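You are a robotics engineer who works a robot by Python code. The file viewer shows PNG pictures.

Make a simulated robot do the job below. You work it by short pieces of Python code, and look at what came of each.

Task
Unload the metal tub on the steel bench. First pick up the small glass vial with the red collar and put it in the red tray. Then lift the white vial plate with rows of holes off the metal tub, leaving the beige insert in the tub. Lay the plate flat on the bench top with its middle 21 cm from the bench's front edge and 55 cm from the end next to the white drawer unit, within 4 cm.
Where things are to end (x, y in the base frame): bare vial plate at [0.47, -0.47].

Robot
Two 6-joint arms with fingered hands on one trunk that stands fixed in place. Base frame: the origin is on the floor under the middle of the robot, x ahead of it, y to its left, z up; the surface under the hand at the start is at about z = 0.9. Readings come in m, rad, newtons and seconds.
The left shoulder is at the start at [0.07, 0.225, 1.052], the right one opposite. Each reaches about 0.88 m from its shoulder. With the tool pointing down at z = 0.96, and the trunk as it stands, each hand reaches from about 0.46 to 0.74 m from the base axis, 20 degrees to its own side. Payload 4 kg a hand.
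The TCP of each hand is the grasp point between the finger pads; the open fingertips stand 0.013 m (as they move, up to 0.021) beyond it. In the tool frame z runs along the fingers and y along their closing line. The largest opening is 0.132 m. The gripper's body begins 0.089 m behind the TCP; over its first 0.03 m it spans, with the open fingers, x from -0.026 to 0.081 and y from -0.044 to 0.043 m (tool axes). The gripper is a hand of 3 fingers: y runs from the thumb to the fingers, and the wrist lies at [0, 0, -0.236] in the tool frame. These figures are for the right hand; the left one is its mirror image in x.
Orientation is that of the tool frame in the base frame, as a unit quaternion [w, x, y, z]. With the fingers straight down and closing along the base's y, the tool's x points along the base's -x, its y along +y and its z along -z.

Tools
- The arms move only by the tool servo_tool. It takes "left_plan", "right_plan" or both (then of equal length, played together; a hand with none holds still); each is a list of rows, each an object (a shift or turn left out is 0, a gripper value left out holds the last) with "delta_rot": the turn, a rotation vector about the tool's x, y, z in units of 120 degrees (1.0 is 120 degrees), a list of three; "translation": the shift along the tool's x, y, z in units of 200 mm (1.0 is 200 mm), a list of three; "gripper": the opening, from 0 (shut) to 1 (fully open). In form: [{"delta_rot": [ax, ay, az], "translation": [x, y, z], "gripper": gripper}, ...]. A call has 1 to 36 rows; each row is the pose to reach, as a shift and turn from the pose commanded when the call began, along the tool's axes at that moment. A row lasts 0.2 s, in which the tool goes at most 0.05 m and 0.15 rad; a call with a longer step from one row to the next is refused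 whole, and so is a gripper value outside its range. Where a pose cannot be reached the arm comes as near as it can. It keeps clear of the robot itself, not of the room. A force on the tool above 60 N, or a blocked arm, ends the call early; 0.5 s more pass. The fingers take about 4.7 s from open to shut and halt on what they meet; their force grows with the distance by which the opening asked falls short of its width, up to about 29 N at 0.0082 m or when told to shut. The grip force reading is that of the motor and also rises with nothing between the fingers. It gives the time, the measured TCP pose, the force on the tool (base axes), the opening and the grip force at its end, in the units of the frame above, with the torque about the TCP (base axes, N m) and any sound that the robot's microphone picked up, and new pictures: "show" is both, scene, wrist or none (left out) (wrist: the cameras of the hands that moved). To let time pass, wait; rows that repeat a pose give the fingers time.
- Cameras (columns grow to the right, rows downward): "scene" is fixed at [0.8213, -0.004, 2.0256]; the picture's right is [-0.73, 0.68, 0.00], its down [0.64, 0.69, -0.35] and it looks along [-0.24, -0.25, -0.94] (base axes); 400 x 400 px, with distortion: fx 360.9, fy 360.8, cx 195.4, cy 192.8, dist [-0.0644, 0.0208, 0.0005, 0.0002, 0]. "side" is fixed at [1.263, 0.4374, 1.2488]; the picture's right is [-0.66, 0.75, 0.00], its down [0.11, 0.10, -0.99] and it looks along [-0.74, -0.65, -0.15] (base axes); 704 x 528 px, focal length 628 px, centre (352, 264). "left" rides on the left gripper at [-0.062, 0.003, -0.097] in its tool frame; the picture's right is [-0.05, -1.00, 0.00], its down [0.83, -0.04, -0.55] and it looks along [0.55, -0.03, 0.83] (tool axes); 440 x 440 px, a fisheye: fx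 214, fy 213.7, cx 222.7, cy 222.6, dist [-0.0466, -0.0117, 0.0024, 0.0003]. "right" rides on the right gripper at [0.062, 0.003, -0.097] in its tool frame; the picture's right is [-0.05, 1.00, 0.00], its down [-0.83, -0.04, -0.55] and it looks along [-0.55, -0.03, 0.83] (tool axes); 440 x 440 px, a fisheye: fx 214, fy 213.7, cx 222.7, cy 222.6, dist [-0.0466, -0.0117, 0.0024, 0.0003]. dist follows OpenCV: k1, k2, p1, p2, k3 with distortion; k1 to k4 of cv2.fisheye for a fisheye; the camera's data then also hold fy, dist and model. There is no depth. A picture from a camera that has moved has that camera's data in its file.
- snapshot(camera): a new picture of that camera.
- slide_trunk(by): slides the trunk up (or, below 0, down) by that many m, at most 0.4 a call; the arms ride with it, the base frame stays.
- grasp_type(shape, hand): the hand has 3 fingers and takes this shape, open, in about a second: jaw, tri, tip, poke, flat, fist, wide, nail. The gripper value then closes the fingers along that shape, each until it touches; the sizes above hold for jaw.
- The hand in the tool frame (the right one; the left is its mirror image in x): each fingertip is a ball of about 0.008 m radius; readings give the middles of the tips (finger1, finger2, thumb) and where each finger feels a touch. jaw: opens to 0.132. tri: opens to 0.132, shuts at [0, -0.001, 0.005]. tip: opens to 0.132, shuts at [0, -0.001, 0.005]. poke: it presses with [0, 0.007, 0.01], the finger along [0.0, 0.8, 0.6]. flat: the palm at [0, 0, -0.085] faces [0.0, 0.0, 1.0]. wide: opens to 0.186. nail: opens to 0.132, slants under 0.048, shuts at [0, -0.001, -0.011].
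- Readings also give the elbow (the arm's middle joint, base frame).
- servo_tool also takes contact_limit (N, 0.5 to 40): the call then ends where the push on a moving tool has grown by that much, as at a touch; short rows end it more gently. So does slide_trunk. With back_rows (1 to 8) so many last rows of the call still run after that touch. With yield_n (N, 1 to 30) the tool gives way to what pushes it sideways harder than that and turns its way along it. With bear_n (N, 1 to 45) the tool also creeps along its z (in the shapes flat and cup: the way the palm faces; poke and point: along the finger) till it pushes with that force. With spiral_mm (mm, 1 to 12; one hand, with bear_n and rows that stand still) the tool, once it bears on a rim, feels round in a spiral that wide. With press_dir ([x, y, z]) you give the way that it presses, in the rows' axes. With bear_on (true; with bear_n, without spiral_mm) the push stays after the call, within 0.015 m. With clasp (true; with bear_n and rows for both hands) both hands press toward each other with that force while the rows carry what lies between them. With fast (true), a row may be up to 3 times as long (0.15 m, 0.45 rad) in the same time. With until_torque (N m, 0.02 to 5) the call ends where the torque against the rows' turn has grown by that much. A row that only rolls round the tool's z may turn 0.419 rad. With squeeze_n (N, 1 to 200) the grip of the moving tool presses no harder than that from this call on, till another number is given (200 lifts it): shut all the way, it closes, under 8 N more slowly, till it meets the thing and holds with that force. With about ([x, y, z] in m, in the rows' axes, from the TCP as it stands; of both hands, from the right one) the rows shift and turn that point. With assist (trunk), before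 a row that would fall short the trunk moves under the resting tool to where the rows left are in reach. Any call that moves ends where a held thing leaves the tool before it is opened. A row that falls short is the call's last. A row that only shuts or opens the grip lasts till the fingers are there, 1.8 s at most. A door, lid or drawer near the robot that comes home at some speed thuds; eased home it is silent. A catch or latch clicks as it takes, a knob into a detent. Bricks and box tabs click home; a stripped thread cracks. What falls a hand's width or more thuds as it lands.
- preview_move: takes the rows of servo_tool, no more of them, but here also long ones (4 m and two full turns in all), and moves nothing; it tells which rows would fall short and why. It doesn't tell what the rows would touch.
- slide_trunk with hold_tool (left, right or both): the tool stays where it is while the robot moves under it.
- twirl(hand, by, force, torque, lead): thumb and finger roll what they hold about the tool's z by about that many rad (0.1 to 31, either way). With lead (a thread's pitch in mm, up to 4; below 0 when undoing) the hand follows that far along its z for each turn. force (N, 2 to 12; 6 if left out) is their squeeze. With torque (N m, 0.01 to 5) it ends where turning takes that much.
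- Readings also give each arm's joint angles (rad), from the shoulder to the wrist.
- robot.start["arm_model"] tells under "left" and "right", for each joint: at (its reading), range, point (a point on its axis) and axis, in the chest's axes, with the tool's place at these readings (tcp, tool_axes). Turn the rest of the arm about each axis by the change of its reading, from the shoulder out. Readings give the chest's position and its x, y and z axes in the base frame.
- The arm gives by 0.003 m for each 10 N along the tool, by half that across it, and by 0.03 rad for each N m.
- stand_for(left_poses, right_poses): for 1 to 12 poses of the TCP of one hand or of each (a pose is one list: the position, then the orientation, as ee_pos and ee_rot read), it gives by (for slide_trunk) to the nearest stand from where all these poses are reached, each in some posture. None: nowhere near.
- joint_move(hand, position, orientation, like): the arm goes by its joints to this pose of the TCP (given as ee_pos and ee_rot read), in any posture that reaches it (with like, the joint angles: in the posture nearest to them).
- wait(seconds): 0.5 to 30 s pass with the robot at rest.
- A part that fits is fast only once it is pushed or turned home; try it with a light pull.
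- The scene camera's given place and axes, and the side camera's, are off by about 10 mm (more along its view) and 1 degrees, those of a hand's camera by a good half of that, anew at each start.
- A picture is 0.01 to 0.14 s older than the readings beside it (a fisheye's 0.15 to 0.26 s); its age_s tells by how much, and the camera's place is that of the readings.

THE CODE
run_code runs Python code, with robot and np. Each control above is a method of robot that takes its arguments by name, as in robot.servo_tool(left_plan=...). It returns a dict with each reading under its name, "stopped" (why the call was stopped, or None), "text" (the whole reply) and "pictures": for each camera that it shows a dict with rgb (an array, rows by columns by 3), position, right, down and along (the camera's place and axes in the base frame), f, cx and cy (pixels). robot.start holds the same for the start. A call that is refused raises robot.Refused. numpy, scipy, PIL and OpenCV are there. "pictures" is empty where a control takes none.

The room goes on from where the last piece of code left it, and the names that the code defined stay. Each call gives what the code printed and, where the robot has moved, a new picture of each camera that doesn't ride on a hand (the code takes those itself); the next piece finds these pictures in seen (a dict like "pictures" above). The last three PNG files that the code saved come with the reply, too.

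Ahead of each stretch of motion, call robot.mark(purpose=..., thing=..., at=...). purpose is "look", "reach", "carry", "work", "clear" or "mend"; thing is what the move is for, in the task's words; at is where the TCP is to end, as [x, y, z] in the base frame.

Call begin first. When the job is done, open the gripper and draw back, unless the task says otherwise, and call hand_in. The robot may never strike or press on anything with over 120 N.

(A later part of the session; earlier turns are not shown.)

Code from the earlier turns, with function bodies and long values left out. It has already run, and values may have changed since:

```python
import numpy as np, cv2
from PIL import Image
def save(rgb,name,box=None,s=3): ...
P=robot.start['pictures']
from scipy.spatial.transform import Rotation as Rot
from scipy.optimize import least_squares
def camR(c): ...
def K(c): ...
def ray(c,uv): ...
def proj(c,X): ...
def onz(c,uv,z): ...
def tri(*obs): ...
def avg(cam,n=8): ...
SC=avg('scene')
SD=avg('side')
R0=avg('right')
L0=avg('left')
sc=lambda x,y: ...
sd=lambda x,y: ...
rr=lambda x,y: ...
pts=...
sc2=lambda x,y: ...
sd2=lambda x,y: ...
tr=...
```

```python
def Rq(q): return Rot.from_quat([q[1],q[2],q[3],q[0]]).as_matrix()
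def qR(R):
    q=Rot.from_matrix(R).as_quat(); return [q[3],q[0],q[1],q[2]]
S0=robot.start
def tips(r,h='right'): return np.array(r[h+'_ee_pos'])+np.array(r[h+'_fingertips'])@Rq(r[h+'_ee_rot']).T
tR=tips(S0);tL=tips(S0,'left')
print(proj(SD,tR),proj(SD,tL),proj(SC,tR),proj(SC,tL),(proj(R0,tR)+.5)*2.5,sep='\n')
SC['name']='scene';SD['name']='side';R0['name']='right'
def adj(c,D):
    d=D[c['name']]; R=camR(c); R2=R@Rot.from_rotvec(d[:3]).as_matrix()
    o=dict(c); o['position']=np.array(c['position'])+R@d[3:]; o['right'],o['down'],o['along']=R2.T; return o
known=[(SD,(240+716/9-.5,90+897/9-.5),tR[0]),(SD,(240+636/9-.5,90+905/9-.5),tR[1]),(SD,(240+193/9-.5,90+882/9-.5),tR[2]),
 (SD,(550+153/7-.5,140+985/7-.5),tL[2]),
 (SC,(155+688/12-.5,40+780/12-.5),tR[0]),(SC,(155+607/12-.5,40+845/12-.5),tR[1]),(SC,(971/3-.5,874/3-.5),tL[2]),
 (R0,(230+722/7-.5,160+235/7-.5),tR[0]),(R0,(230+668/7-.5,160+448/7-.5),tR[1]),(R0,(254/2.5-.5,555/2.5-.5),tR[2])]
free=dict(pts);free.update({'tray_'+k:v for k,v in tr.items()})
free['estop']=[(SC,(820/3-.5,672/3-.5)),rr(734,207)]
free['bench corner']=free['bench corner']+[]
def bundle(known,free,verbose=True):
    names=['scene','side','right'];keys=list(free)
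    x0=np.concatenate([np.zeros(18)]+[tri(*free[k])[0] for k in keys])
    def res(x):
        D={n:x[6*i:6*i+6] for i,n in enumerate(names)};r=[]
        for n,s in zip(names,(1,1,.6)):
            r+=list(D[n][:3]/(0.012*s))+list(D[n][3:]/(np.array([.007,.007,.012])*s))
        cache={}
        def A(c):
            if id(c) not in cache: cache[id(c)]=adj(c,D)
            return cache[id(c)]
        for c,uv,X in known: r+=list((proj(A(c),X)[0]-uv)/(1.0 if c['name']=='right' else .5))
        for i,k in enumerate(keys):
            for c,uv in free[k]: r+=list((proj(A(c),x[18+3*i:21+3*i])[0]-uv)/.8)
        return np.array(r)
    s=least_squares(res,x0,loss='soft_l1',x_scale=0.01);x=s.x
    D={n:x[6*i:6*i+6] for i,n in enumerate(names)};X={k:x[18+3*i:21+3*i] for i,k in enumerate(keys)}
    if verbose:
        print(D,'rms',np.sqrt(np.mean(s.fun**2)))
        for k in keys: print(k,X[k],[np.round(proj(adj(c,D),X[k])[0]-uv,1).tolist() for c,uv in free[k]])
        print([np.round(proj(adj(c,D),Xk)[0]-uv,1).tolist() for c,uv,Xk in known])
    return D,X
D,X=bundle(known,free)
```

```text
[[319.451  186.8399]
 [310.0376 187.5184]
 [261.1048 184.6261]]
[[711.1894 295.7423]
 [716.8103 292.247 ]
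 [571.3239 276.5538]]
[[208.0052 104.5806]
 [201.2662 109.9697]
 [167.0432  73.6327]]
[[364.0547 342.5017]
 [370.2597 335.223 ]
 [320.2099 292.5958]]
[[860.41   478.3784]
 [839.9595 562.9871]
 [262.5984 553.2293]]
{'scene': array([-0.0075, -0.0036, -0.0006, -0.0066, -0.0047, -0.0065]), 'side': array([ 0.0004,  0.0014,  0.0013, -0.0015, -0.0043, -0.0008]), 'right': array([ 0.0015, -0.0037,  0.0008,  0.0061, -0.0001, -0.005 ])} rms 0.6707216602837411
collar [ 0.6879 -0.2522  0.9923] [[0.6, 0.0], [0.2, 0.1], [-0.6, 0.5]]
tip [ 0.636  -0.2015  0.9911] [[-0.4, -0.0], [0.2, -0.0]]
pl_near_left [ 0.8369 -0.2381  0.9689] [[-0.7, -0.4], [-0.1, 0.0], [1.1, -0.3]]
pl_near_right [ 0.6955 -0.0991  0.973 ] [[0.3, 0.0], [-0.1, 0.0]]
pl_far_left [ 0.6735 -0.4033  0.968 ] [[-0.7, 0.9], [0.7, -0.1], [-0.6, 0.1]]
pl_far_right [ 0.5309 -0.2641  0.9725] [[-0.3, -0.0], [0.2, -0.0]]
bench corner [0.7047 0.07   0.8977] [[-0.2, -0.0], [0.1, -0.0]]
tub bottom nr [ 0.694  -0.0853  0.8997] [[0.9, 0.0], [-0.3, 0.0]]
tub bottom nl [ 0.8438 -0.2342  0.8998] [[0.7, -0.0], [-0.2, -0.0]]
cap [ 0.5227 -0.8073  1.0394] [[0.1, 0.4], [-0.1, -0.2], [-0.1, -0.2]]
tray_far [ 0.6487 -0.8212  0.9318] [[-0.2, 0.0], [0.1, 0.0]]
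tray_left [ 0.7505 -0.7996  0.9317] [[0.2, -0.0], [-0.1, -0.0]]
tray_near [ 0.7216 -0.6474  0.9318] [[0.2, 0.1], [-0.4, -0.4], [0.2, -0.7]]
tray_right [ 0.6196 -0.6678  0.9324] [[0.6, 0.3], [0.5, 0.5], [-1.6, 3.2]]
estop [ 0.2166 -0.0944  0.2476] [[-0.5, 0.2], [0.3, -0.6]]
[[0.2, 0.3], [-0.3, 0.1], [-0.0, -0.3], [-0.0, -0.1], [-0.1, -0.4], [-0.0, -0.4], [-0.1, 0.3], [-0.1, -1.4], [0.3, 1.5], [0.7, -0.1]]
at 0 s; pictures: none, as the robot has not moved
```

```python
am=S0['arm_model']['right'];Cp=np.array(S0['chest position']);Ca=np.array(S0['chest axes'])
pm=Cp+np.array(am['point']+[am['tcp']])@Ca
print(pm);print(proj(adj(SD,D),pm).round(0).tolist());print((proj(adj(SC,D),pm)*3).round(0).tolist())
wr=np.array(S0['right_ee_pos'])+Rq(S0['right_ee_rot'])@[0,0,-.236];print(wr,proj(adj(SD,D),wr),proj(adj(SC,D),wr)*3)
RD=np.diag([-1.,1,-1])
def Rdown(yaw_deg): return Rot.from_euler('z',yaw_deg,degrees=True).as_matrix()@RD
def lean(R,dir_deg,t_deg):
    d=np.radians(dir_deg); ax=np.array([np.sin(d),-np.cos(d),0]); return Rot.from_rotvec(ax*np.radians(t_deg)).as_matrix()@R
def pose(p,R): return [float(v) for v in list(p)+qR(R)]
print(lean(RD,-39,36)[:,2])
def sf(*ps):
    r=robot.stand_for(right_poses=list(ps)); return r['text']
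print('vial',sf(pose([.662,-.227,1.0],Rdown(-44)),pose([.662,-.227,1.07],Rdown(-44))))
print('plate',sf(pose([.684,-.251,.975],Rdown(46)),pose([.684,-.251,1.04],Rdown(46))))
print('plate2',sf(pose([.684,-.251,.975],Rdown(-134)),pose([.684,-.251,1.04],Rdown(-134))))
for t in (25,30,33,36,39,42):
    print(t,[sf(pose([.6705,-.7115,.92],lean(Rdown(y),-39,t))) for y in (51,-39,-129)])
```

```text
[[ 0.0694 -0.1556  1.0511]
 [ 0.0694 -0.2256  1.0511]
 [ 0.0815 -0.2693  1.1365]
 [ 0.1395 -0.3713  1.3318]
 [ 0.2205 -0.4064  1.3901]
 [ 0.4181 -0.4563  1.4614]
 [ 0.4166 -0.4564  1.4064]
 [ 0.4117 -0.4569  1.2252]]
[[517.0, 265.0], [487.0, 262.0], [467.0, 222.0], [414.0, 130.0], [378.0, 100.0], [291.0, 55.0], [292.0, 85.0], [295.0, 182.0]]
[[1017.0, 342.0], [967.0, 300.0], [953.0, 231.0], [888.0, 52.0], [806.0, 21.0], [580.0, 42.0], [582.0, 100.0], [587.0, 247.0]]
[ 0.4453 -0.4567  1.4533] [[280.5263  57.5078]] [[550.8944  71.2341]]
[ 0.4568 -0.3699 -0.809 ]
vial by: 0.2
plate by: None
plate2 by: None
25 ['by: None', 'by: None', 'by: None']
30 ['by: None', 'by: None', 'by: None']
33 ['by: None', 'by: None', 'by: None']
36 ['by: None', 'by: None', 'by: None']
39 ['by: None', 'by: None', 'by: None']
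42 ['by: None', 'by: None', 'by: None']
at 0 s; pictures: scene, side
```

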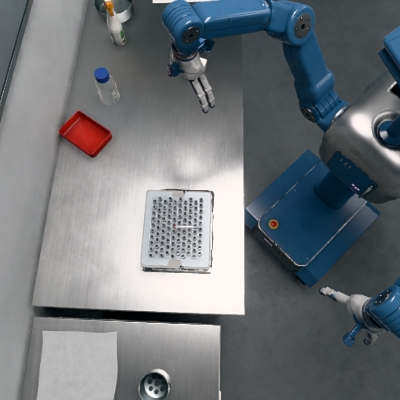

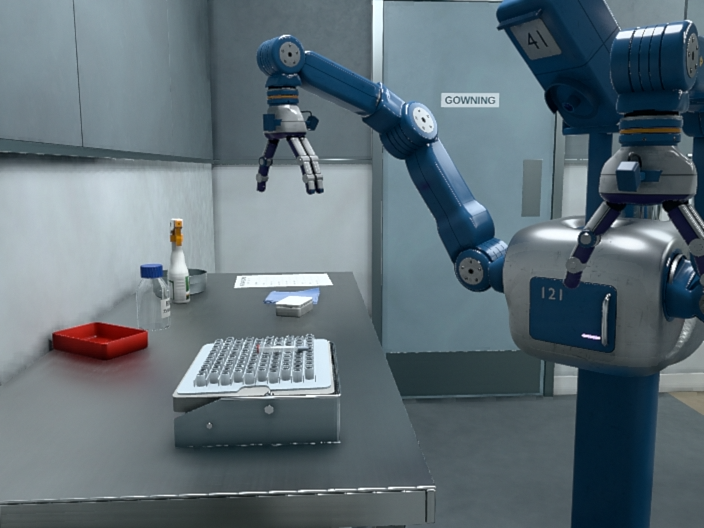

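```python
cmd={'p':np.array(S0['right_ee_pos']),'R':Rq(S0['right_ee_rot'])}
def row(p,R,g=None,base=None):
    b=base or cmd
    d={'translation':[float(v) for v in b['R'].T@(np.array(p)-b['p'])/.2],'delta_rot':[float(v) for v in Rot.from_matrix(b['R'].T@R).as_rotvec()/np.radians(120)]}
    if g is not None: d['gripper']=float(g)
    return d
def pv(*ps): return robot.preview_move(right_plan=[row(p,R) for p,R in ps])
r=pv(([.662,-.227,1.05],Rdown(-44)),([.662,-.227,1.0],Rdown(-44)));print(r['text'],r.keys())
print(pv(([.684,-.251,.975],Rdown(46)))['text'])
print(pv(([.684,-.251,.975],Rdown(-134)))['text'])
for t in (30,40,50):
    print(t,pv(([.6705,-.7115,.92],lean(Rdown(-39),-39,t)))['text'])
for x in (.64,.66,.68,.70,.72): print(x,sf(pose([x,-.251,.975],Rdown(0))))
for t in (42,45,48,52,56,60):
    print(t,[sf(pose([.6705,-.7115,.92],lean(Rdown(y),-39,t))) for y in (51,-39,-129)])
```

```text
every row is in reach
right fingertips at the last pose, as now bent (base frame): [[0.704, -0.164, 0.995], [0.721, -0.181, 0.995], [0.609, -0.28, 0.996]] dict_keys(['stopped', 'text', 'every row is in reach', 'right fingertips at the last pose, as now bent (base frame)', 'pictures'])
every row is in reach
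right fingertips at the last pose, as now bent (base frame): [[0.621, -0.207, 0.97], [0.638, -0.19, 0.97], [0.737, -0.302, 0.971]]
every row is in reach
right fingertips at the last pose, as now bent (base frame): [[0.744, -0.293, 0.97], [0.728, -0.31, 0.97], [0.629, -0.198, 0.971]]
30 right hand would fall short: row 1 (row 1: the arm is stretched; short by 0.035 m and 0.07 rad; no clear posture reaches the last pose from here; it does with the tool turned by [-0.332, -0.401, 0.0] rad about the base axes; with assist the robot looks for a place from which the rows are in reach)
right fingertips at the last pose, as now bent (base frame): [[0.71, -0.648, 0.91], [0.726, -0.661, 0.922], [0.624, -0.77, 0.917]]
40 every row is in reach
right fingertips at the last pose, as now bent (base frame): [[0.711, -0.649, 0.909], [0.726, -0.661, 0.924], [0.624, -0.77, 0.918]]
50 every row is in reach
right fingertips at the last pose, as now bent (base frame): [[0.713, -0.651, 0.908], [0.725, -0.66, 0.927], [0.625, -0.771, 0.918]]
0.64 by: 0.1
0.66 by: 0.1
0.68 by: None
0.7 by: None
0.72 by: None
42 ['by: None', 'by: None', 'by: None']
45 ['by: 0.0', 'by: 0.0', 'by: 0.0']
48 ['by: 0.0', 'by: 0.0', 'by: 0.0']
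52 ['by: 0.0', 'by: 0.0', 'by: 0.0']
56 ['by: 0.0', 'by: 0.0', 'by: 0.0']
60 ['by: 0.0', 'by: 0.0', 'by: 0.0']
at 0 s; pictures: scene, side
```

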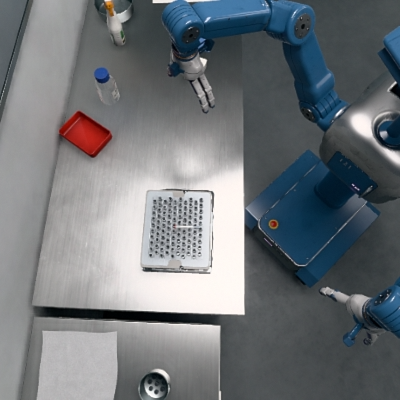

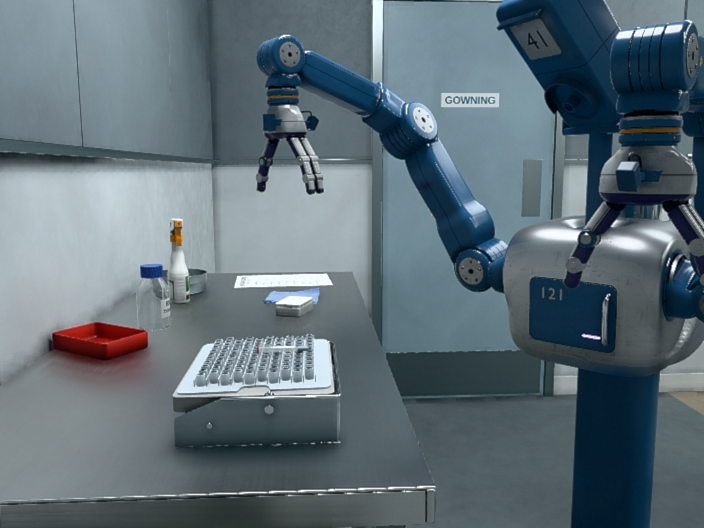

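```python
from scipy.spatial.transform import Slerp
from scipy.interpolate import CubicSpline
SCa,SDa=adj(SC,D),adj(SD,D)
# wall cabinet lower front edge
o1,d1=ray(SDa,(0,152));o2,d2=ray(SDa,(211,163));n=np.cross(d1,d2)
o,d=ray(SCa,(15,62));Xc=o+d*((o1-o)@n)/(d@n);vdir=np.array([.712,-.702,0]);print('cab edge',Xc,(Xc-X['bench corner'])@vdir, 'back',(onz(SCa,(33,305),.9)-X['bench corner'])@vdir)
def brief(r):
    for k in ('stopped','time','right_ee_pos','right_ee_rot','right_force','right_ft_torque','right_width','right_grip_force','right_shape','right_fingertips','right_joint angles','chest position'): print(k,r.get(k))
    for k in r:
        if k not in S0 : print('*',k,r[k])
def path(ways,n,g=None,ease=True,ts=None):
    ps=np.array([cmd['p']]+[w[0] for w in ways],float);Rs=Rot.from_matrix([cmd['R']]+[w[1] for w in ways])
    if ts is None:
        seg=[max(np.linalg.norm(ps[i+1]-ps[i])/.05,(Rs[i].inv()*Rs[i+1]).magnitude()/.15,1e-6) for i in range(len(ways))]
        ts=np.concatenate([[0],np.cumsum(seg)]);ts/=ts[-1]
    from scipy.interpolate import PchipInterpolator
    cs=PchipInterpolator(ts,ps);sl=Slerp(ts,Rs)
    u=np.arange(1,n+1)/n
    if ease: u=0.4*u+0.6*(3*u**2-2*u**3)
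    u=np.clip(u,0,1)
    return [(cs(t),sl(t).as_matrix(),g) for t in u]
def play(pl,**kw):
    r=robot.servo_tool(right_plan=[row(*w) for w in pl],**kw)
    if r['stopped']: cmd['p']=np.array(r['right_ee_pos']);cmd['R']=Rq(r['right_ee_rot'])
    else: cmd['p']=np.array(pl[-1][0]);cmd['R']=pl[-1][1]
    return r
robot.mark(purpose='reach',thing='small glass vial with the red collar',at=[.662,-.227,.99])
r=robot.slide_trunk(by=0.10,hold_tool='both');brief(r)
r=robot.grasp_type(shape='nail',hand='right');brief(r)
cmd={'p':np.array(r['right_ee_pos']),'R':Rq(r['right_ee_rot'])}
pl=path([([.60,-.29,1.125],Rdown(-32)),([.662,-.227,1.05],Rdown(-44))],18,g=0.19)
print(robot.preview_move(right_plan=[row(*w) for w in pl])['text'])
r=play(pl,show='wrist');brief(r);r1=r
R1=avg('right',4);R1['name']='right'
save(R1['rgb'],'right.png',None,2.5)
print(cmd['p'],qR(cmd['R']))
```

```text
cab edge [ 0.7387 -0.8039  1.2779] 0.6376495225735228 back 0.6423960468952516
stopped None
time 1.1
right_ee_pos [0.4402, -0.4564, 1.2123]
right_ee_rot [-0.041, -0.004, 0.999, 0.001]
right_force [-0.9, -0.9, -0.2]
right_ft_torque [0.01, -0.02, 0.0]
right_width 0.1318
right_grip_force 0.1
right_shape jaw
right_fingertips [[0.0127, 0.0742, 0.0057], [-0.0116, 0.0738, 0.0053], [0.0, -0.075, 0.0038]]
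right_joint angles [3.002, 0.501, 0.0, 1.141, -0.525, -1.869, -1.789]
chest position [0.0208, -0.0002, 1.0801]
* right hand out of reach, approached as far as the arm can row 1
stopped None
time 2.0
right_ee_pos [0.4402, -0.4563, 1.2125]
right_ee_rot [-0.041, -0.004, 0.999, 0.001]
right_force [-0.2, -0.4, -0.7]
right_ft_torque [0.0, 0.03, 0.0]
right_width 0.1318
right_grip_force 0.1
right_shape nail
right_fingertips [[0.0127, 0.0742, 0.0057], [-0.0116, 0.0738, 0.0053], [0.0, -0.075, 0.0038]]
right_joint angles [3.002, 0.501, 0.0, 1.141, -0.525, -1.869, -1.791]
chest position [0.0208, -0.0002, 1.0801]
every row is in reach
right fingertips at the last pose, as now bent (base frame): [[0.706, -0.167, 1.059], [0.723, -0.184, 1.06], [0.611, -0.282, 1.057]]
stopped None
time 6.7
right_ee_pos [0.6615, -0.228, 1.0631]
right_ee_rot [0.014, 0.378, 0.926, 0.004]
right_force [0.2, 0.1, 0.8]
right_ft_torque [-0.04, 0.0, 0.01]
right_width 0.0241
right_grip_force 0.1
right_shape nail
right_fingertips [[0.0121, 0.0197, -0.011], [-0.0121, 0.0199, -0.0113], [0.0006, -0.0218, -0.0121]]
right_joint angles [2.389, 0.003, 0.0, 0.86, -0.005, -1.48, -0.799]
chest position [0.0209, -0.0002, 1.0801]
* right joints allow a turn about the tool's z of [3.665, -2.094]
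[ 0.662 -0.227  1.05 ] [np.float64(0.0), np.float64(0.37460659341591196), np.float64(0.9271838545667873), np.float64(0.0)]
at 7 s; pictures: scene, side, right.png
```

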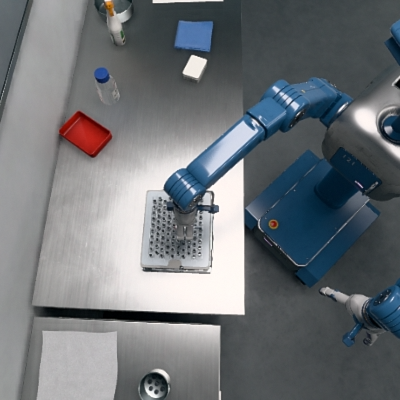

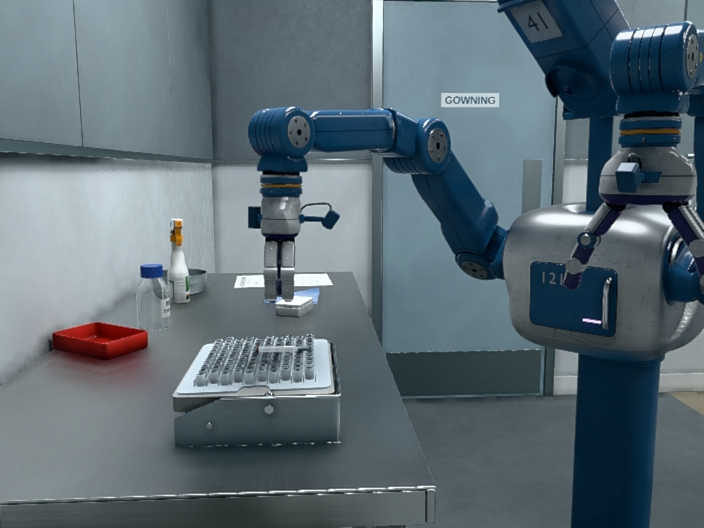

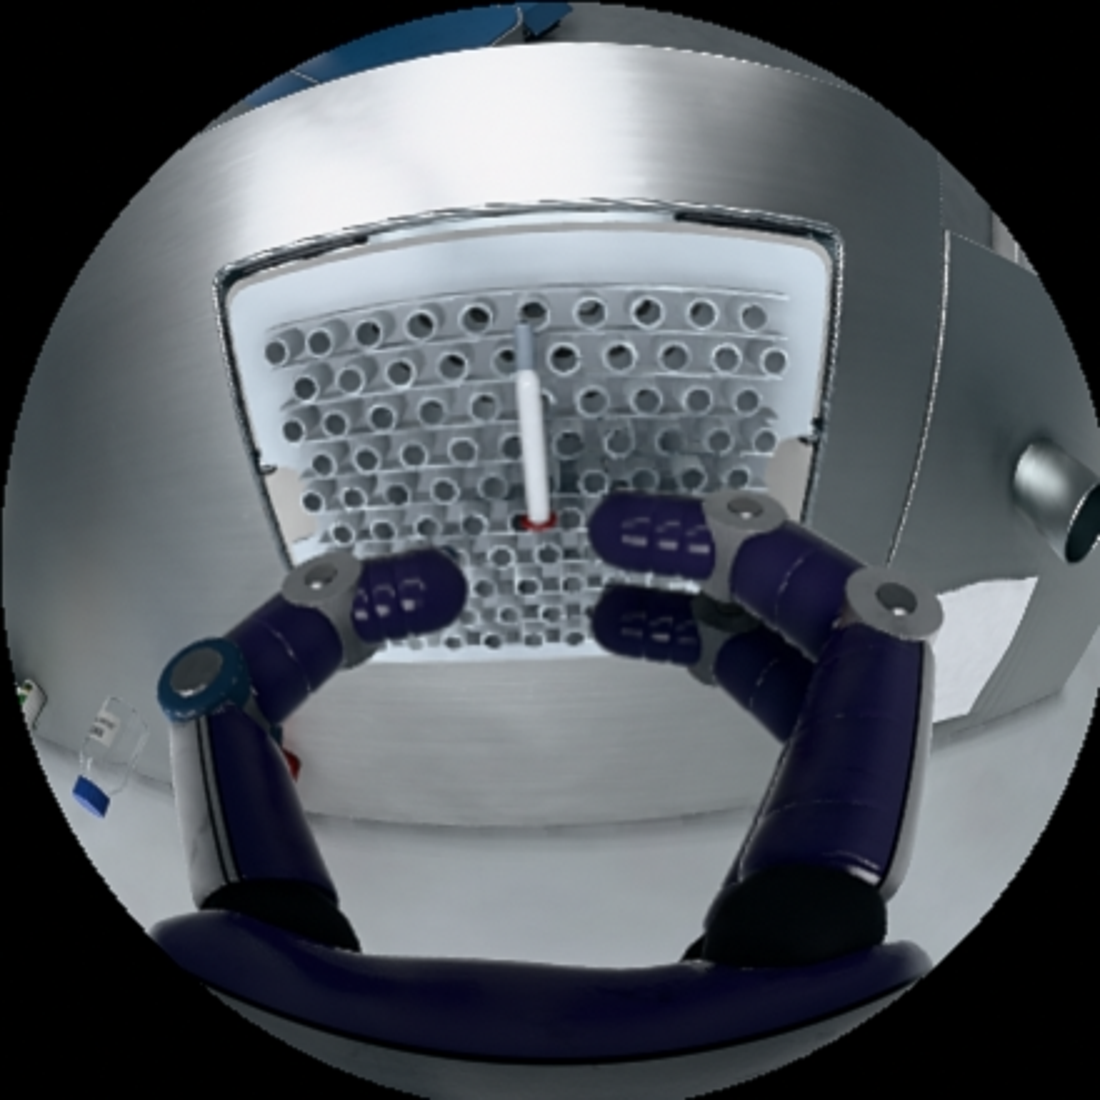

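```python
cmd={'p':np.array(r['right_ee_pos']),'R':Rq(r['right_ee_rot'])}
print(r['text'])
SD1=avg('side',4);SD1['name']='side';SC1=avg('scene',4);SC1['name']='scene'
save(R1['rgb'],'right.png',(80,70,345,275),5)
save(R1['rgb'],'right2.png',(175,115,265,225),10)
save(SD1['rgb'],'side.png',(230,230,330,370),8)
for t in (26,28,30,32,34,36,38):
    pl=path([([.6705,-.7115,1.0],lean(Rdown(-39),-39,42)),([.6705,-.7115,.925],lean(Rdown(-39),-39,t))],30)
    print(t,robot.preview_move(right_plan=[row(*w) for w in pl])['text'][:260])
```

```text
time: 6.7
left_ee_pos: [0.5464, 0.2252, 1.123]
left_ee_rot: [-0.002, 0.0, 1.0, 0.0]
left_force: [-0.3, 0.8, -1.0]
left_ft_torque: [0.02, -0.01, 0.02]
left_width: 0.132
left_grip_force: 0.2
left_shape: jaw
left_fingertips: [[-0.0116, 0.0741, 0.0051], [0.012, 0.0743, 0.0051], [-0.0002, -0.0743, 0.0042]]
left_joint angles: [2.812, 0.0, 0.0, 1.354, 0.0, -1.44, 1.571]
left_elbow: [0.2032, 0.2239, 1.3756]
right_ee_pos: [0.6615, -0.228, 1.0631]
right_ee_rot: [0.014, 0.378, 0.926, 0.004]
right_force: [0.2, 0.1, 0.8]
right_ft_torque: [-0.04, 0.0, 0.01]
right_width: 0.0241
right_grip_force: 0.1
right_shape: nail
right_fingertips: [[0.0121, 0.0197, -0.011], [-0.0121, 0.0199, -0.0113], [0.0006, -0.0218, -0.0121]]
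right_joint angles: [2.389, 0.003, 0.0, 0.86, -0.005, -1.48, -0.799]
right_elbow: [0.3104, -0.2227, 1.297]
right joints allow a turn about the tool's z of: [3.665, -2.094]
trunk travel left (down, up): [-0.616, 0.224]
chest position: [0.0209, -0.0002, 1.0801]
chest axes: [[0.9998, -0.0001, -0.0192], [0.0001, 1.0, 0.0], [0.0192, 0.0, 0.9998]]
26 right hand would fall short: row 26, 27, 28, 29, 30 (row 26: the arm is stretched; short by 0.004 m and 0.017 rad; no clear posture reaches the last pose from here; it does with the tool turned by [-0.332, -0.401, 0.0] rad about the base axes; with assist the 
28 right hand would fall short: row 27, 28, 29, 30 (row 27: the arm is stretched; short by 0.007 m and 0.017 rad; no clear posture reaches the last pose from here; it does with the tool turned by [-0.332, -0.401, 0.0] rad about the base axes; with assist the robo
30 right hand would fall short: row 28, 29, 30 (row 28: the arm is stretched; short by 0.01 m and 0.017 rad; no clear posture reaches the last pose from here; it does with the tool turned by [-0.332, -0.401, 0.0] rad about the base axes; with assist the robot loo
32 right hand would fall short: row 29, 30 (row 29: the arm is stretched; short by 0.007 m and 0.017 rad; no clear posture reaches the last pose from here; it does with the tool turned by [-0.332, -0.401, 0.0] rad about the base axes; with assist the robot looks 
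34 every row is in reach
right fingertips at the last pose, as now bent (base frame): [[0.674, -0.686, 0.928], [0.69, -0.699, 0.942], [0.655, -0.725, 0.935]]
36 every row is in reach
right fingertips at the last pose, as now bent (base frame): [[0.674, -0.686, 0.927], [0.689, -0.698, 0.942], [0.655, -0.725, 0.935]]
38 every row is in reach
right fingertips at the last pose, as now bent (base frame): [[0.674, -0.686, 0.927], [0.689, -0.698, 0.942], [0.655, -0.724, 0.935]]
at 7 s; pictures: scene, side, right.png, right2.png, side.png
```

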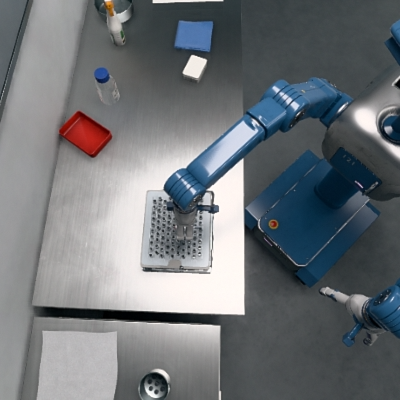

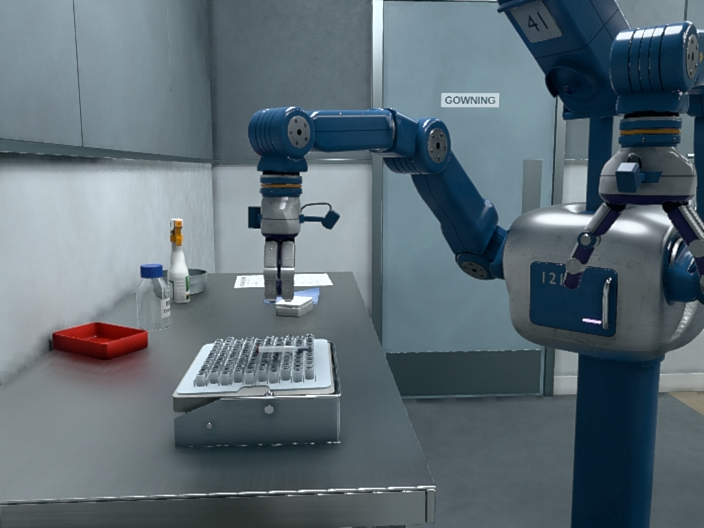

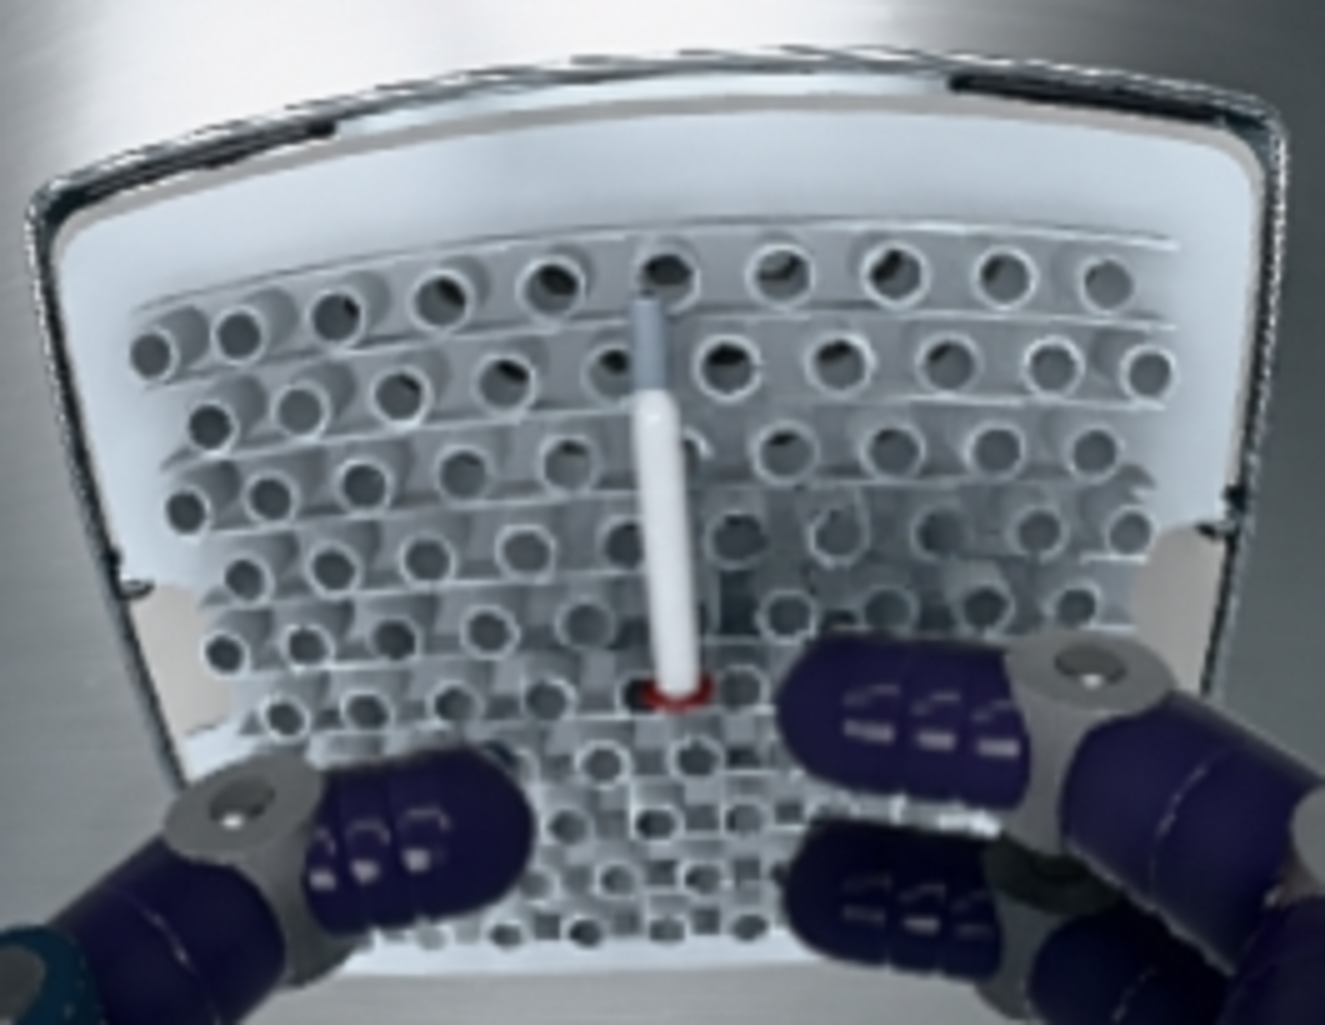

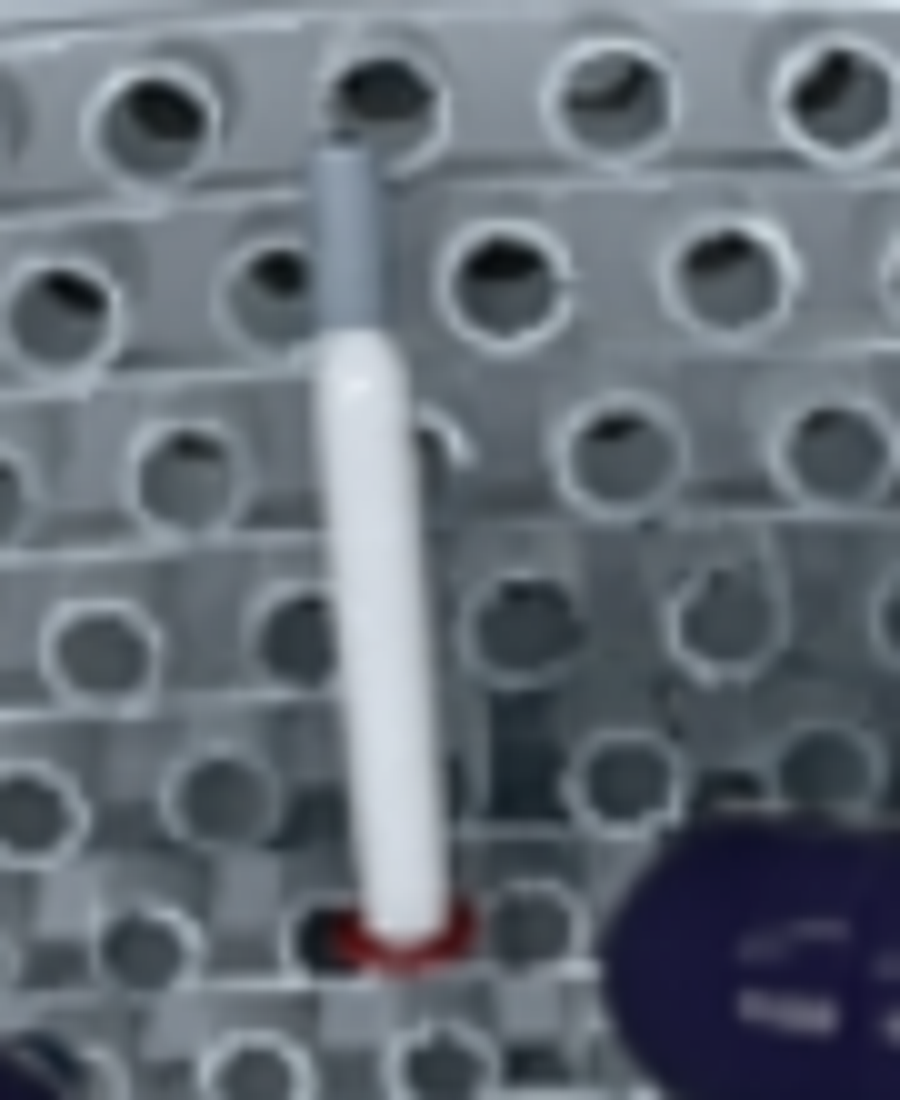

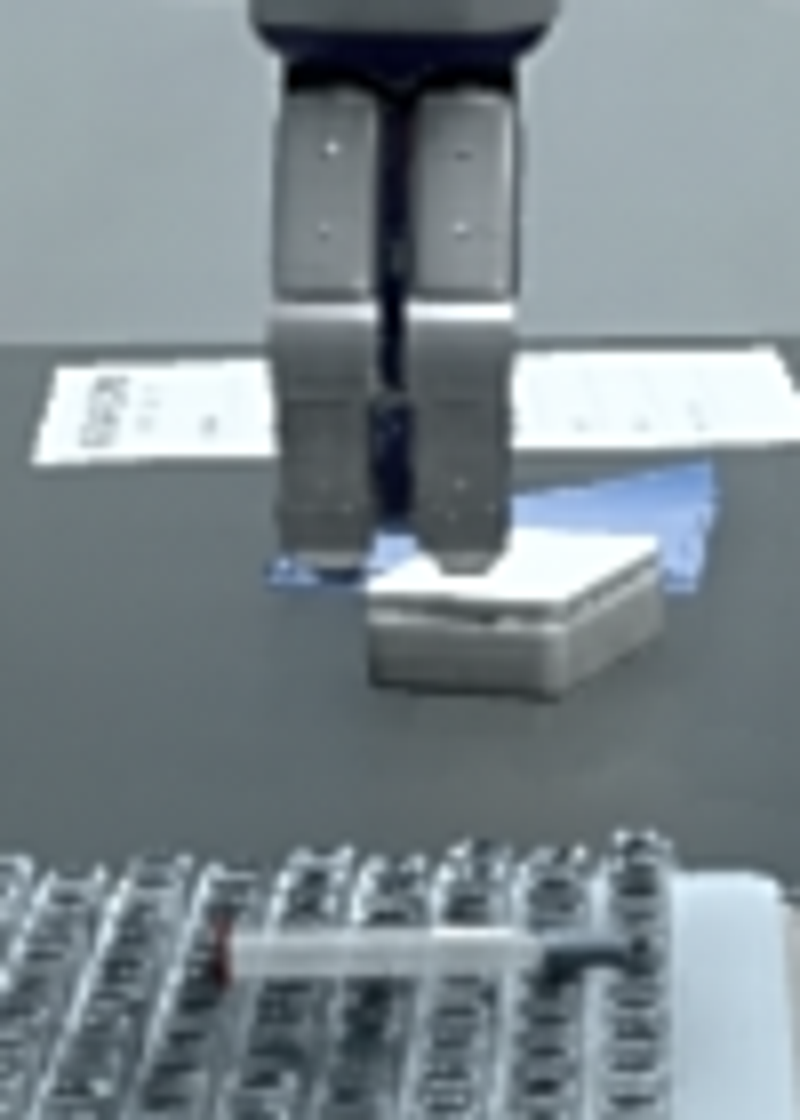

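```python
g5=lambda x,y:(80+x/5-.5,70+y/5-.5)
g10=lambda x,y:(175+x/10-.5,115+y/10-.5)
rowsobs={0:[(152,355),(237,335),(336,316),(440,298),(552,285),(667,277),(781,273),(895,273),(1003,277),(1107,284)],
1:[(210,427),(299,411),(399,395),(503,382),None,(728,368),(838,365),(946,366),(1052,368),(1147,373)],
2:[(188,512),(269,498),(364,485),(463,473),(568,463),None,(784,452),(891,450),(996,450),(1095,451)],
3:[(246,579),(334,569),(426,558),(524,550),None,(736,537),(838,533),(940,531),(1038,530),(1130,531)],
4:[(225,654),(306,646),(393,638),(488,630),(585,623),None,(787,612),(888,609),(986,607),(1076,604)],
5:[(285,718),(367,711),(455,705),(547,698),None,(741,688)],
6:[None]*4+[(603,762),(697,757)],7:[None]*3+[(567,824),(654,821),(745,817)],8:[None]*4+[(617,879),(703,876)],9:[None]*2+[(506,933),(585,931),(666,929),(748,926)]}
gobs=[(R1,g5(*p),i,j,.3) for i,l in rowsobs.items() for j,p in enumerate(l) if p]
for i,p in enumerate([(1010,332),(928,348),(843,338),(760,354),(679,344),(590,361),(511,351),(420,368),(343,357),(250,376)]): gobs.append((SD,sd(*p)[1],i,9,.7))
gobs+=[(SD,sd(1015,106)[1],0,0,.7),(SD,sd(380,139)[1],9,0,.7),(SD,sd(453,127)[1],8,0,.7)]
for i,j,p in [(0,0,(785,215)),(0,9,(766,815)),(9,0,(272,230)),(9,9,(228,828)),(1,9,(702,848)),(8,0,(330,200))]: gobs.append((SC,sc(*p)[1],i,j,.7))
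def gridpt(G,i,j):
    Rg=Rot.from_euler('ZYX',G[3:6]).as_matrix()
    return G[:3]+Rg@np.array([(i-4.5)*G[6],(j+.5*(i%2)-4.75)*G[7],0])
t1=tips(r1)
known2=known+[(R1,g5(862,715),t1[0]),(R1,g5(860,890),t1[1]),(R1,g5(450,830),t1[2]),
  (SD1,(230+465/8-.5,230+533/8-.5),t1[0]),(SD1,(230+333/8-.5,230+534/8-.5),t1[1])]
free2={k:list(v) for k,v in free.items() if k not in('tray_right',)}
free2['collar']+=[(R1,g10(405,930))];free2['tip']+=[(R1,g10(342,148))]
free2['shoulder']=[(R1,g10(356,340)),sd(930,200),sc(697,518)]
free2['pl_near_right']=[sc(857,955),sd(1158,463),(R1,g5(1235,160))];free2['pl_far_right']=[sc(882,142),sd(1125,132),(R1,g5(72,243))]
free2['cap']+=[(R1,(87/2.5-.5,805/2.5-.5))]
def bundle2(known,free,gobs):
    names=['scene','side','right'];keys=list(free)
    x0=np.concatenate([np.zeros(18),[.684,-.251,.987,np.radians(-44),0,0,.016,.019]]+[tri(*free[k])[0] for k in keys])
    def res(x):
        D={n:x[6*i:6*i+6] for i,n in enumerate(names)};r=[]
        for n,s in zip(names,(1,1,.6)):
            r+=list(D[n][:3]/(0.012*s))+list(D[n][3:]/(np.array([.007,.007,.012])*s))
        cache={}
        def A(c):
            if id(c) not in cache: cache[id(c)]=adj(c,D)
            return cache[id(c)]
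        for c,uv,X in known: r+=list((proj(A(c),X)[0]-uv)/(.8 if c['name']=='right' else .5))
        for c,uv,i,j,s in gobs: r+=list((proj(A(c),gridpt(x[18:26],i,j))[0]-uv)/s)
        for i,k in enumerate(keys):
            for c,uv in free[k]: r+=list((proj(A(c),x[26+3*i:29+3*i])[0]-uv)/.8)
        return np.array(r)
    s=least_squares(res,x0,loss='soft_l1',x_scale=0.01,max_nfev=40);x=s.x
    D={n:x[6*i:6*i+6] for i,n in enumerate(names)};X={k:x[26+3*i:29+3*i] for i,k in enumerate(keys)};G=x[18:26]
    print(D,'rms',np.sqrt(np.mean(s.fun**2)));print('G',G,np.degrees(G[3:6]),G[6:]*1000)
    print('sd',np.sqrt(np.diag(np.linalg.inv(s.jac.T@s.jac)))[12:26])
    for k in keys: print(k,X[k],[np.round(proj(adj(c,D),X[k])[0]-uv,1).tolist() for c,uv in free[k]])
    print([np.round(proj(adj(c,D),Xk)[0]-uv,1).tolist() for c,uv,Xk in known])
    return D,X,G
D,X,G=bundle2(known2,free2,gobs)
```

```text
{'scene': array([-0.0014, -0.0031, -0.0049, -0.0057, -0.0006, -0.0008]), 'side': array([ 0.0026, -0.0036,  0.0008,  0.0046, -0.0026,  0.0054]), 'right': array([ 0.0034,  0.0047,  0.005 ,  0.0047, -0.0008, -0.0047])} rms 0.7679170296048219
G [ 0.6803 -0.252   0.9862 -0.7813  0.0202  0.0005  0.0158  0.0186] [-44.7647   1.1554   0.0277] [15.8191 18.6128]
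sd [0.0039 0.0034 0.0032 0.0006 0.0006 0.0006 0.0005 0.0004 0.0008 0.0031
 0.0046 0.0038 0.0001 0.0001]
collar [ 0.6845 -0.2526  0.9931] [[0.6, 0.0], [0.1, -0.2], [-1.3, -0.1], [0.2, 0.0]]
tip [ 0.6326 -0.2025  0.9915] [[-0.4, -0.0], [0.0, -0.0], [-0.0, -0.1]]
pl_near_left [ 0.8331 -0.2375  0.9694] [[-0.8, -0.1], [-0.1, -0.1], [0.7, -0.8]]
pl_near_right [ 0.6899 -0.1035  0.9721] [[0.4, -0.6], [-0.4, 0.1], [0.2, -0.2]]
pl_far_left [ 0.6713 -0.4019  0.969 ] [[-0.6, 1.3], [0.9, -0.1], [-0.8, 0.2]]
pl_far_right [ 0.5335 -0.2624  0.9741] [[-0.3, 1.0], [-0.1, 0.1], [-0.3, -0.1]]
bench corner [0.6991 0.0681 0.8974] [[0.0, 0.0], [-0.0, 0.0]]
tub bottom nr [ 0.6892 -0.0868  0.8997] [[1.0, 0.0], [-0.3, 0.0]]
tub bottom nl [ 0.8392 -0.2347  0.8998] [[0.6, -0.0], [-0.2, -0.0]]
cap [ 0.5215 -0.807   1.0397] [[0.2, 0.3], [0.3, 0.2], [-1.6, 0.7], [0.3, -0.4]]
tray_far [ 0.6478 -0.8204  0.9332] [[-0.3, 0.0], [0.2, 0.0]]
tray_left [ 0.7492 -0.7981  0.9329] [[0.0, -0.0], [-0.0, -0.0]]
tray_near [ 0.7199 -0.6452  0.9325] [[0.2, 0.5], [-0.0, -0.1], [-0.3, 0.0]]
estop [ 0.2207 -0.0978  0.2845] [[-0.3, 0.1], [0.2, -0.3]]
shoulder [ 0.6443 -0.2139  0.9915] [[-0.0, -0.2], [-1.2, -0.1], [0.7, 0.0]]
[[-0.0, 0.4], [-0.6, 0.3], [-0.2, -0.1], [0.2, 0.2], [-0.1, -0.1], [-0.1, -0.1], [-0.1, 2.1], [0.2, -0.3], [0.5, 2.4], [0.5, 1.7], [-1.0, -3.0], [-1.3, 0.5], [1.2, -2.0], [0.4, -0.6], [-0.4, -1.1]]
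at 7 s; pictures: none, as the robot has not moved
```

```python
va=X['tip']-X['collar'];va/=np.linalg.norm(va)
Rv=Rdown(-44);gp=X['collar']+0.027*va+0.001*Rv[:,1];print(gp)
robot.mark(purpose='reach',thing='small glass vial with the red collar',at=[float(gp[0]),float(gp[1]),.986])
r=play(path([([gp[0],gp[1],1.02],Rv),([gp[0],gp[1],.995],Rv)],7,g=0.145));brief(r);r2=r
R2=avg('right',4);R2['name']='right';SD2=avg('side',4);SD2['name']='side'
def overlay(c,P3,name,box,s):
    im=Image.fromarray(c['rgb'].astype(np.uint8)).crop(box);im=np.array(im.resize((im.width*s,im.height*s),Image.BICUBIC))
    for uv in proj(adj(c,D),P3): cv2.drawMarker(im,(int((uv[0]+.5-box[0])*s),int((uv[1]+.5-box[1])*s)),(0,255,0),cv2.MARKER_CROSS,10,1)
    Image.fromarray(im).save(name)
overlay(R2,[X['collar'],X['tip'],X['shoulder']]+list(tips(r))+[gridpt(G,i,j) for i in range(10) for j in range(10)],'right.png',(100,90,340,330),5)
overlay(SD2,list(tips(r)),'side.png',(230,290,330,380),10)
```

```text
[ 0.6658 -0.2332  0.9925]
stopped None
time 8.4
right_ee_pos [0.6671, -0.2343, 0.9943]
right_ee_rot [0.002, 0.372, 0.928, 0.001]
right_force [0.2, 1.4, 0.2]
right_ft_torque [0.02, 0.01, 0.0]
right_width 0.0175
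right_grip_force 0.1
right_shape nail
right_fingertips [[0.0125, 0.0166, -0.0106], [-0.0126, 0.017, -0.0112], [0.0003, -0.0172, -0.0125]]
right_joint angles [2.325, 0.016, 0.0, 0.96, -0.01, -1.342, -0.815]
chest position [0.0209, -0.0003, 1.0801]
* right joints allow a turn about the tool's z of [3.84, -2.094]
at 8 s; pictures: scene, side, right.png, side.png
```

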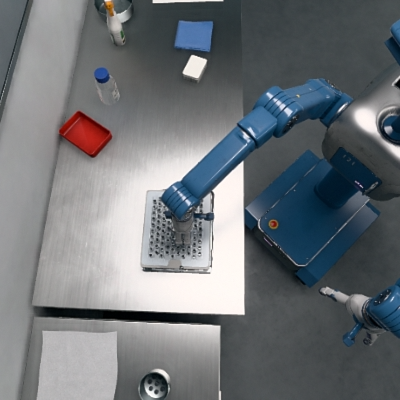

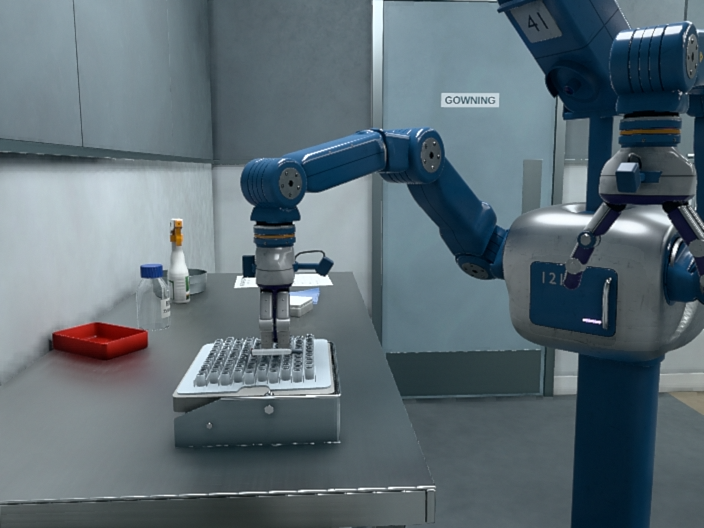

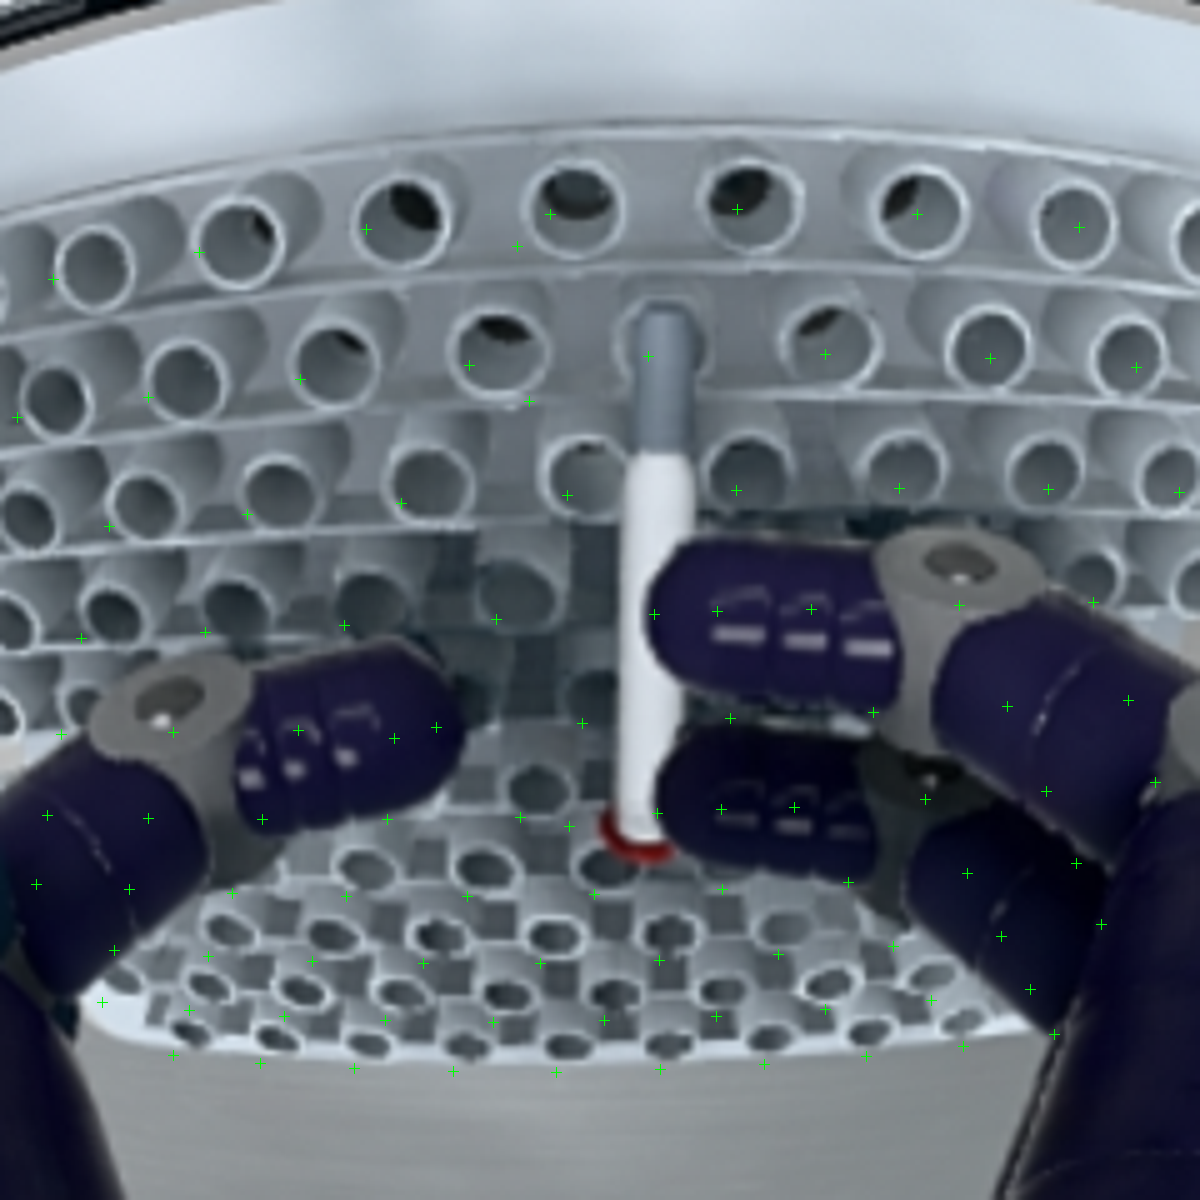

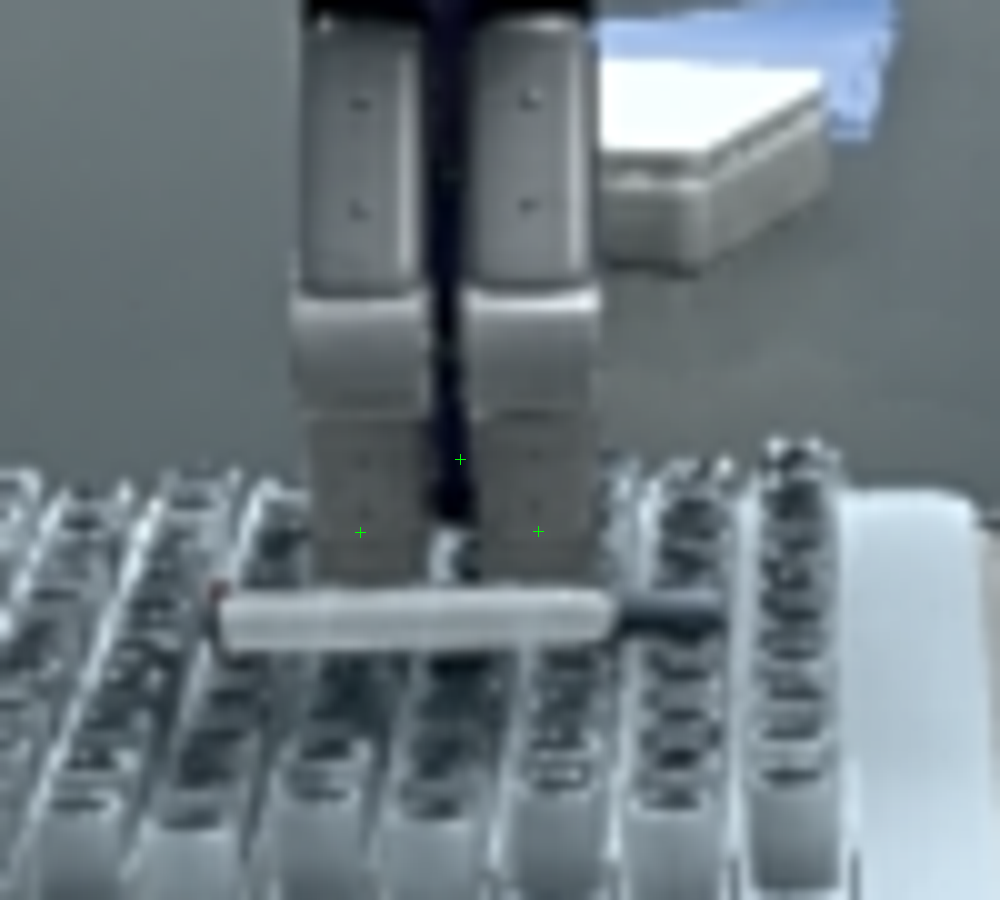

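```python
s=[robot.snapshot(camera='right') for _ in range(3)]
print([ (x['text'],x['pictures']['right']['age_s'],x['pictures']['right']['position']) for x in s],R2['position'])
R3=avg('right',4);R3['name']='right';SD3=avg('side',4);SD3['name']='side'
print(np.abs(R3['rgb']-R2['rgb']).mean(),np.abs(SD3['rgb']-SD2['rgb'])[290:380,230:330].mean())
overlay(R3,[X['collar'],X['tip'],X['shoulder']]+list(tips(r))+[gridpt(G,i,j) for i in range(10) for j in range(10)],'right.png',(20,40,420,340),3)
a=np.concatenate([c['rgb'][315:405,165:355] for c in (SD,SD1,SD3)],0);save(a,'side.png',None,5)
print(r2['text'])
```

```text
[('taken', 0.25, array([ 0.6243, -0.1877,  1.0907])), ('taken', 0.25, array([ 0.6243, -0.1877,  1.0907])), ('taken', 0.25, array([ 0.6243, -0.1877,  1.0907]))] [ 0.6243 -0.1877  1.0907]
1.4537698002754822 0.4219259259259259
time: 8.4
left_ee_pos: [0.5464, 0.2251, 1.123]
left_ee_rot: [-0.002, 0.0, 1.0, 0.0]
left_force: [0.0, 1.2, 0.1]
left_ft_torque: [0.02, 0.04, -0.02]
left_width: 0.132
left_grip_force: 0.0
left_shape: jaw
left_fingertips: [[-0.0116, 0.0741, 0.0051], [0.012, 0.0743, 0.0051], [-0.0002, -0.0743, 0.0042]]
left_joint angles: [2.812, 0.0, 0.0, 1.356, 0.0, -1.44, 1.571]
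left_elbow: [0.2032, 0.2239, 1.3756]
right_ee_pos: [0.6671, -0.2343, 0.9943]
right_ee_rot: [0.002, 0.372, 0.928, 0.001]
right_force: [0.2, 1.4, 0.2]
right_ft_torque: [0.02, 0.01, 0.0]
right_width: 0.0175
right_grip_force: 0.1
right_shape: nail
right_fingertips: [[0.0125, 0.0166, -0.0106], [-0.0126, 0.017, -0.0112], [0.0003, -0.0172, -0.0125]]
right_joint angles: [2.325, 0.016, 0.0, 0.96, -0.01, -1.342, -0.815]
right_elbow: [0.3269, -0.2292, 1.2776]
right joints allow a turn about the tool's z of: [3.84, -2.094]
trunk travel left (down, up): [-0.616, 0.224]
chest position: [0.0209, -0.0003, 1.0801]
chest axes: [[0.9998, -0.0001, -0.0192], [0.0001, 1.0, 0.0001], [0.0192, -0.0001, 0.9998]]
at 8 s; pictures: right.png, side.png
```

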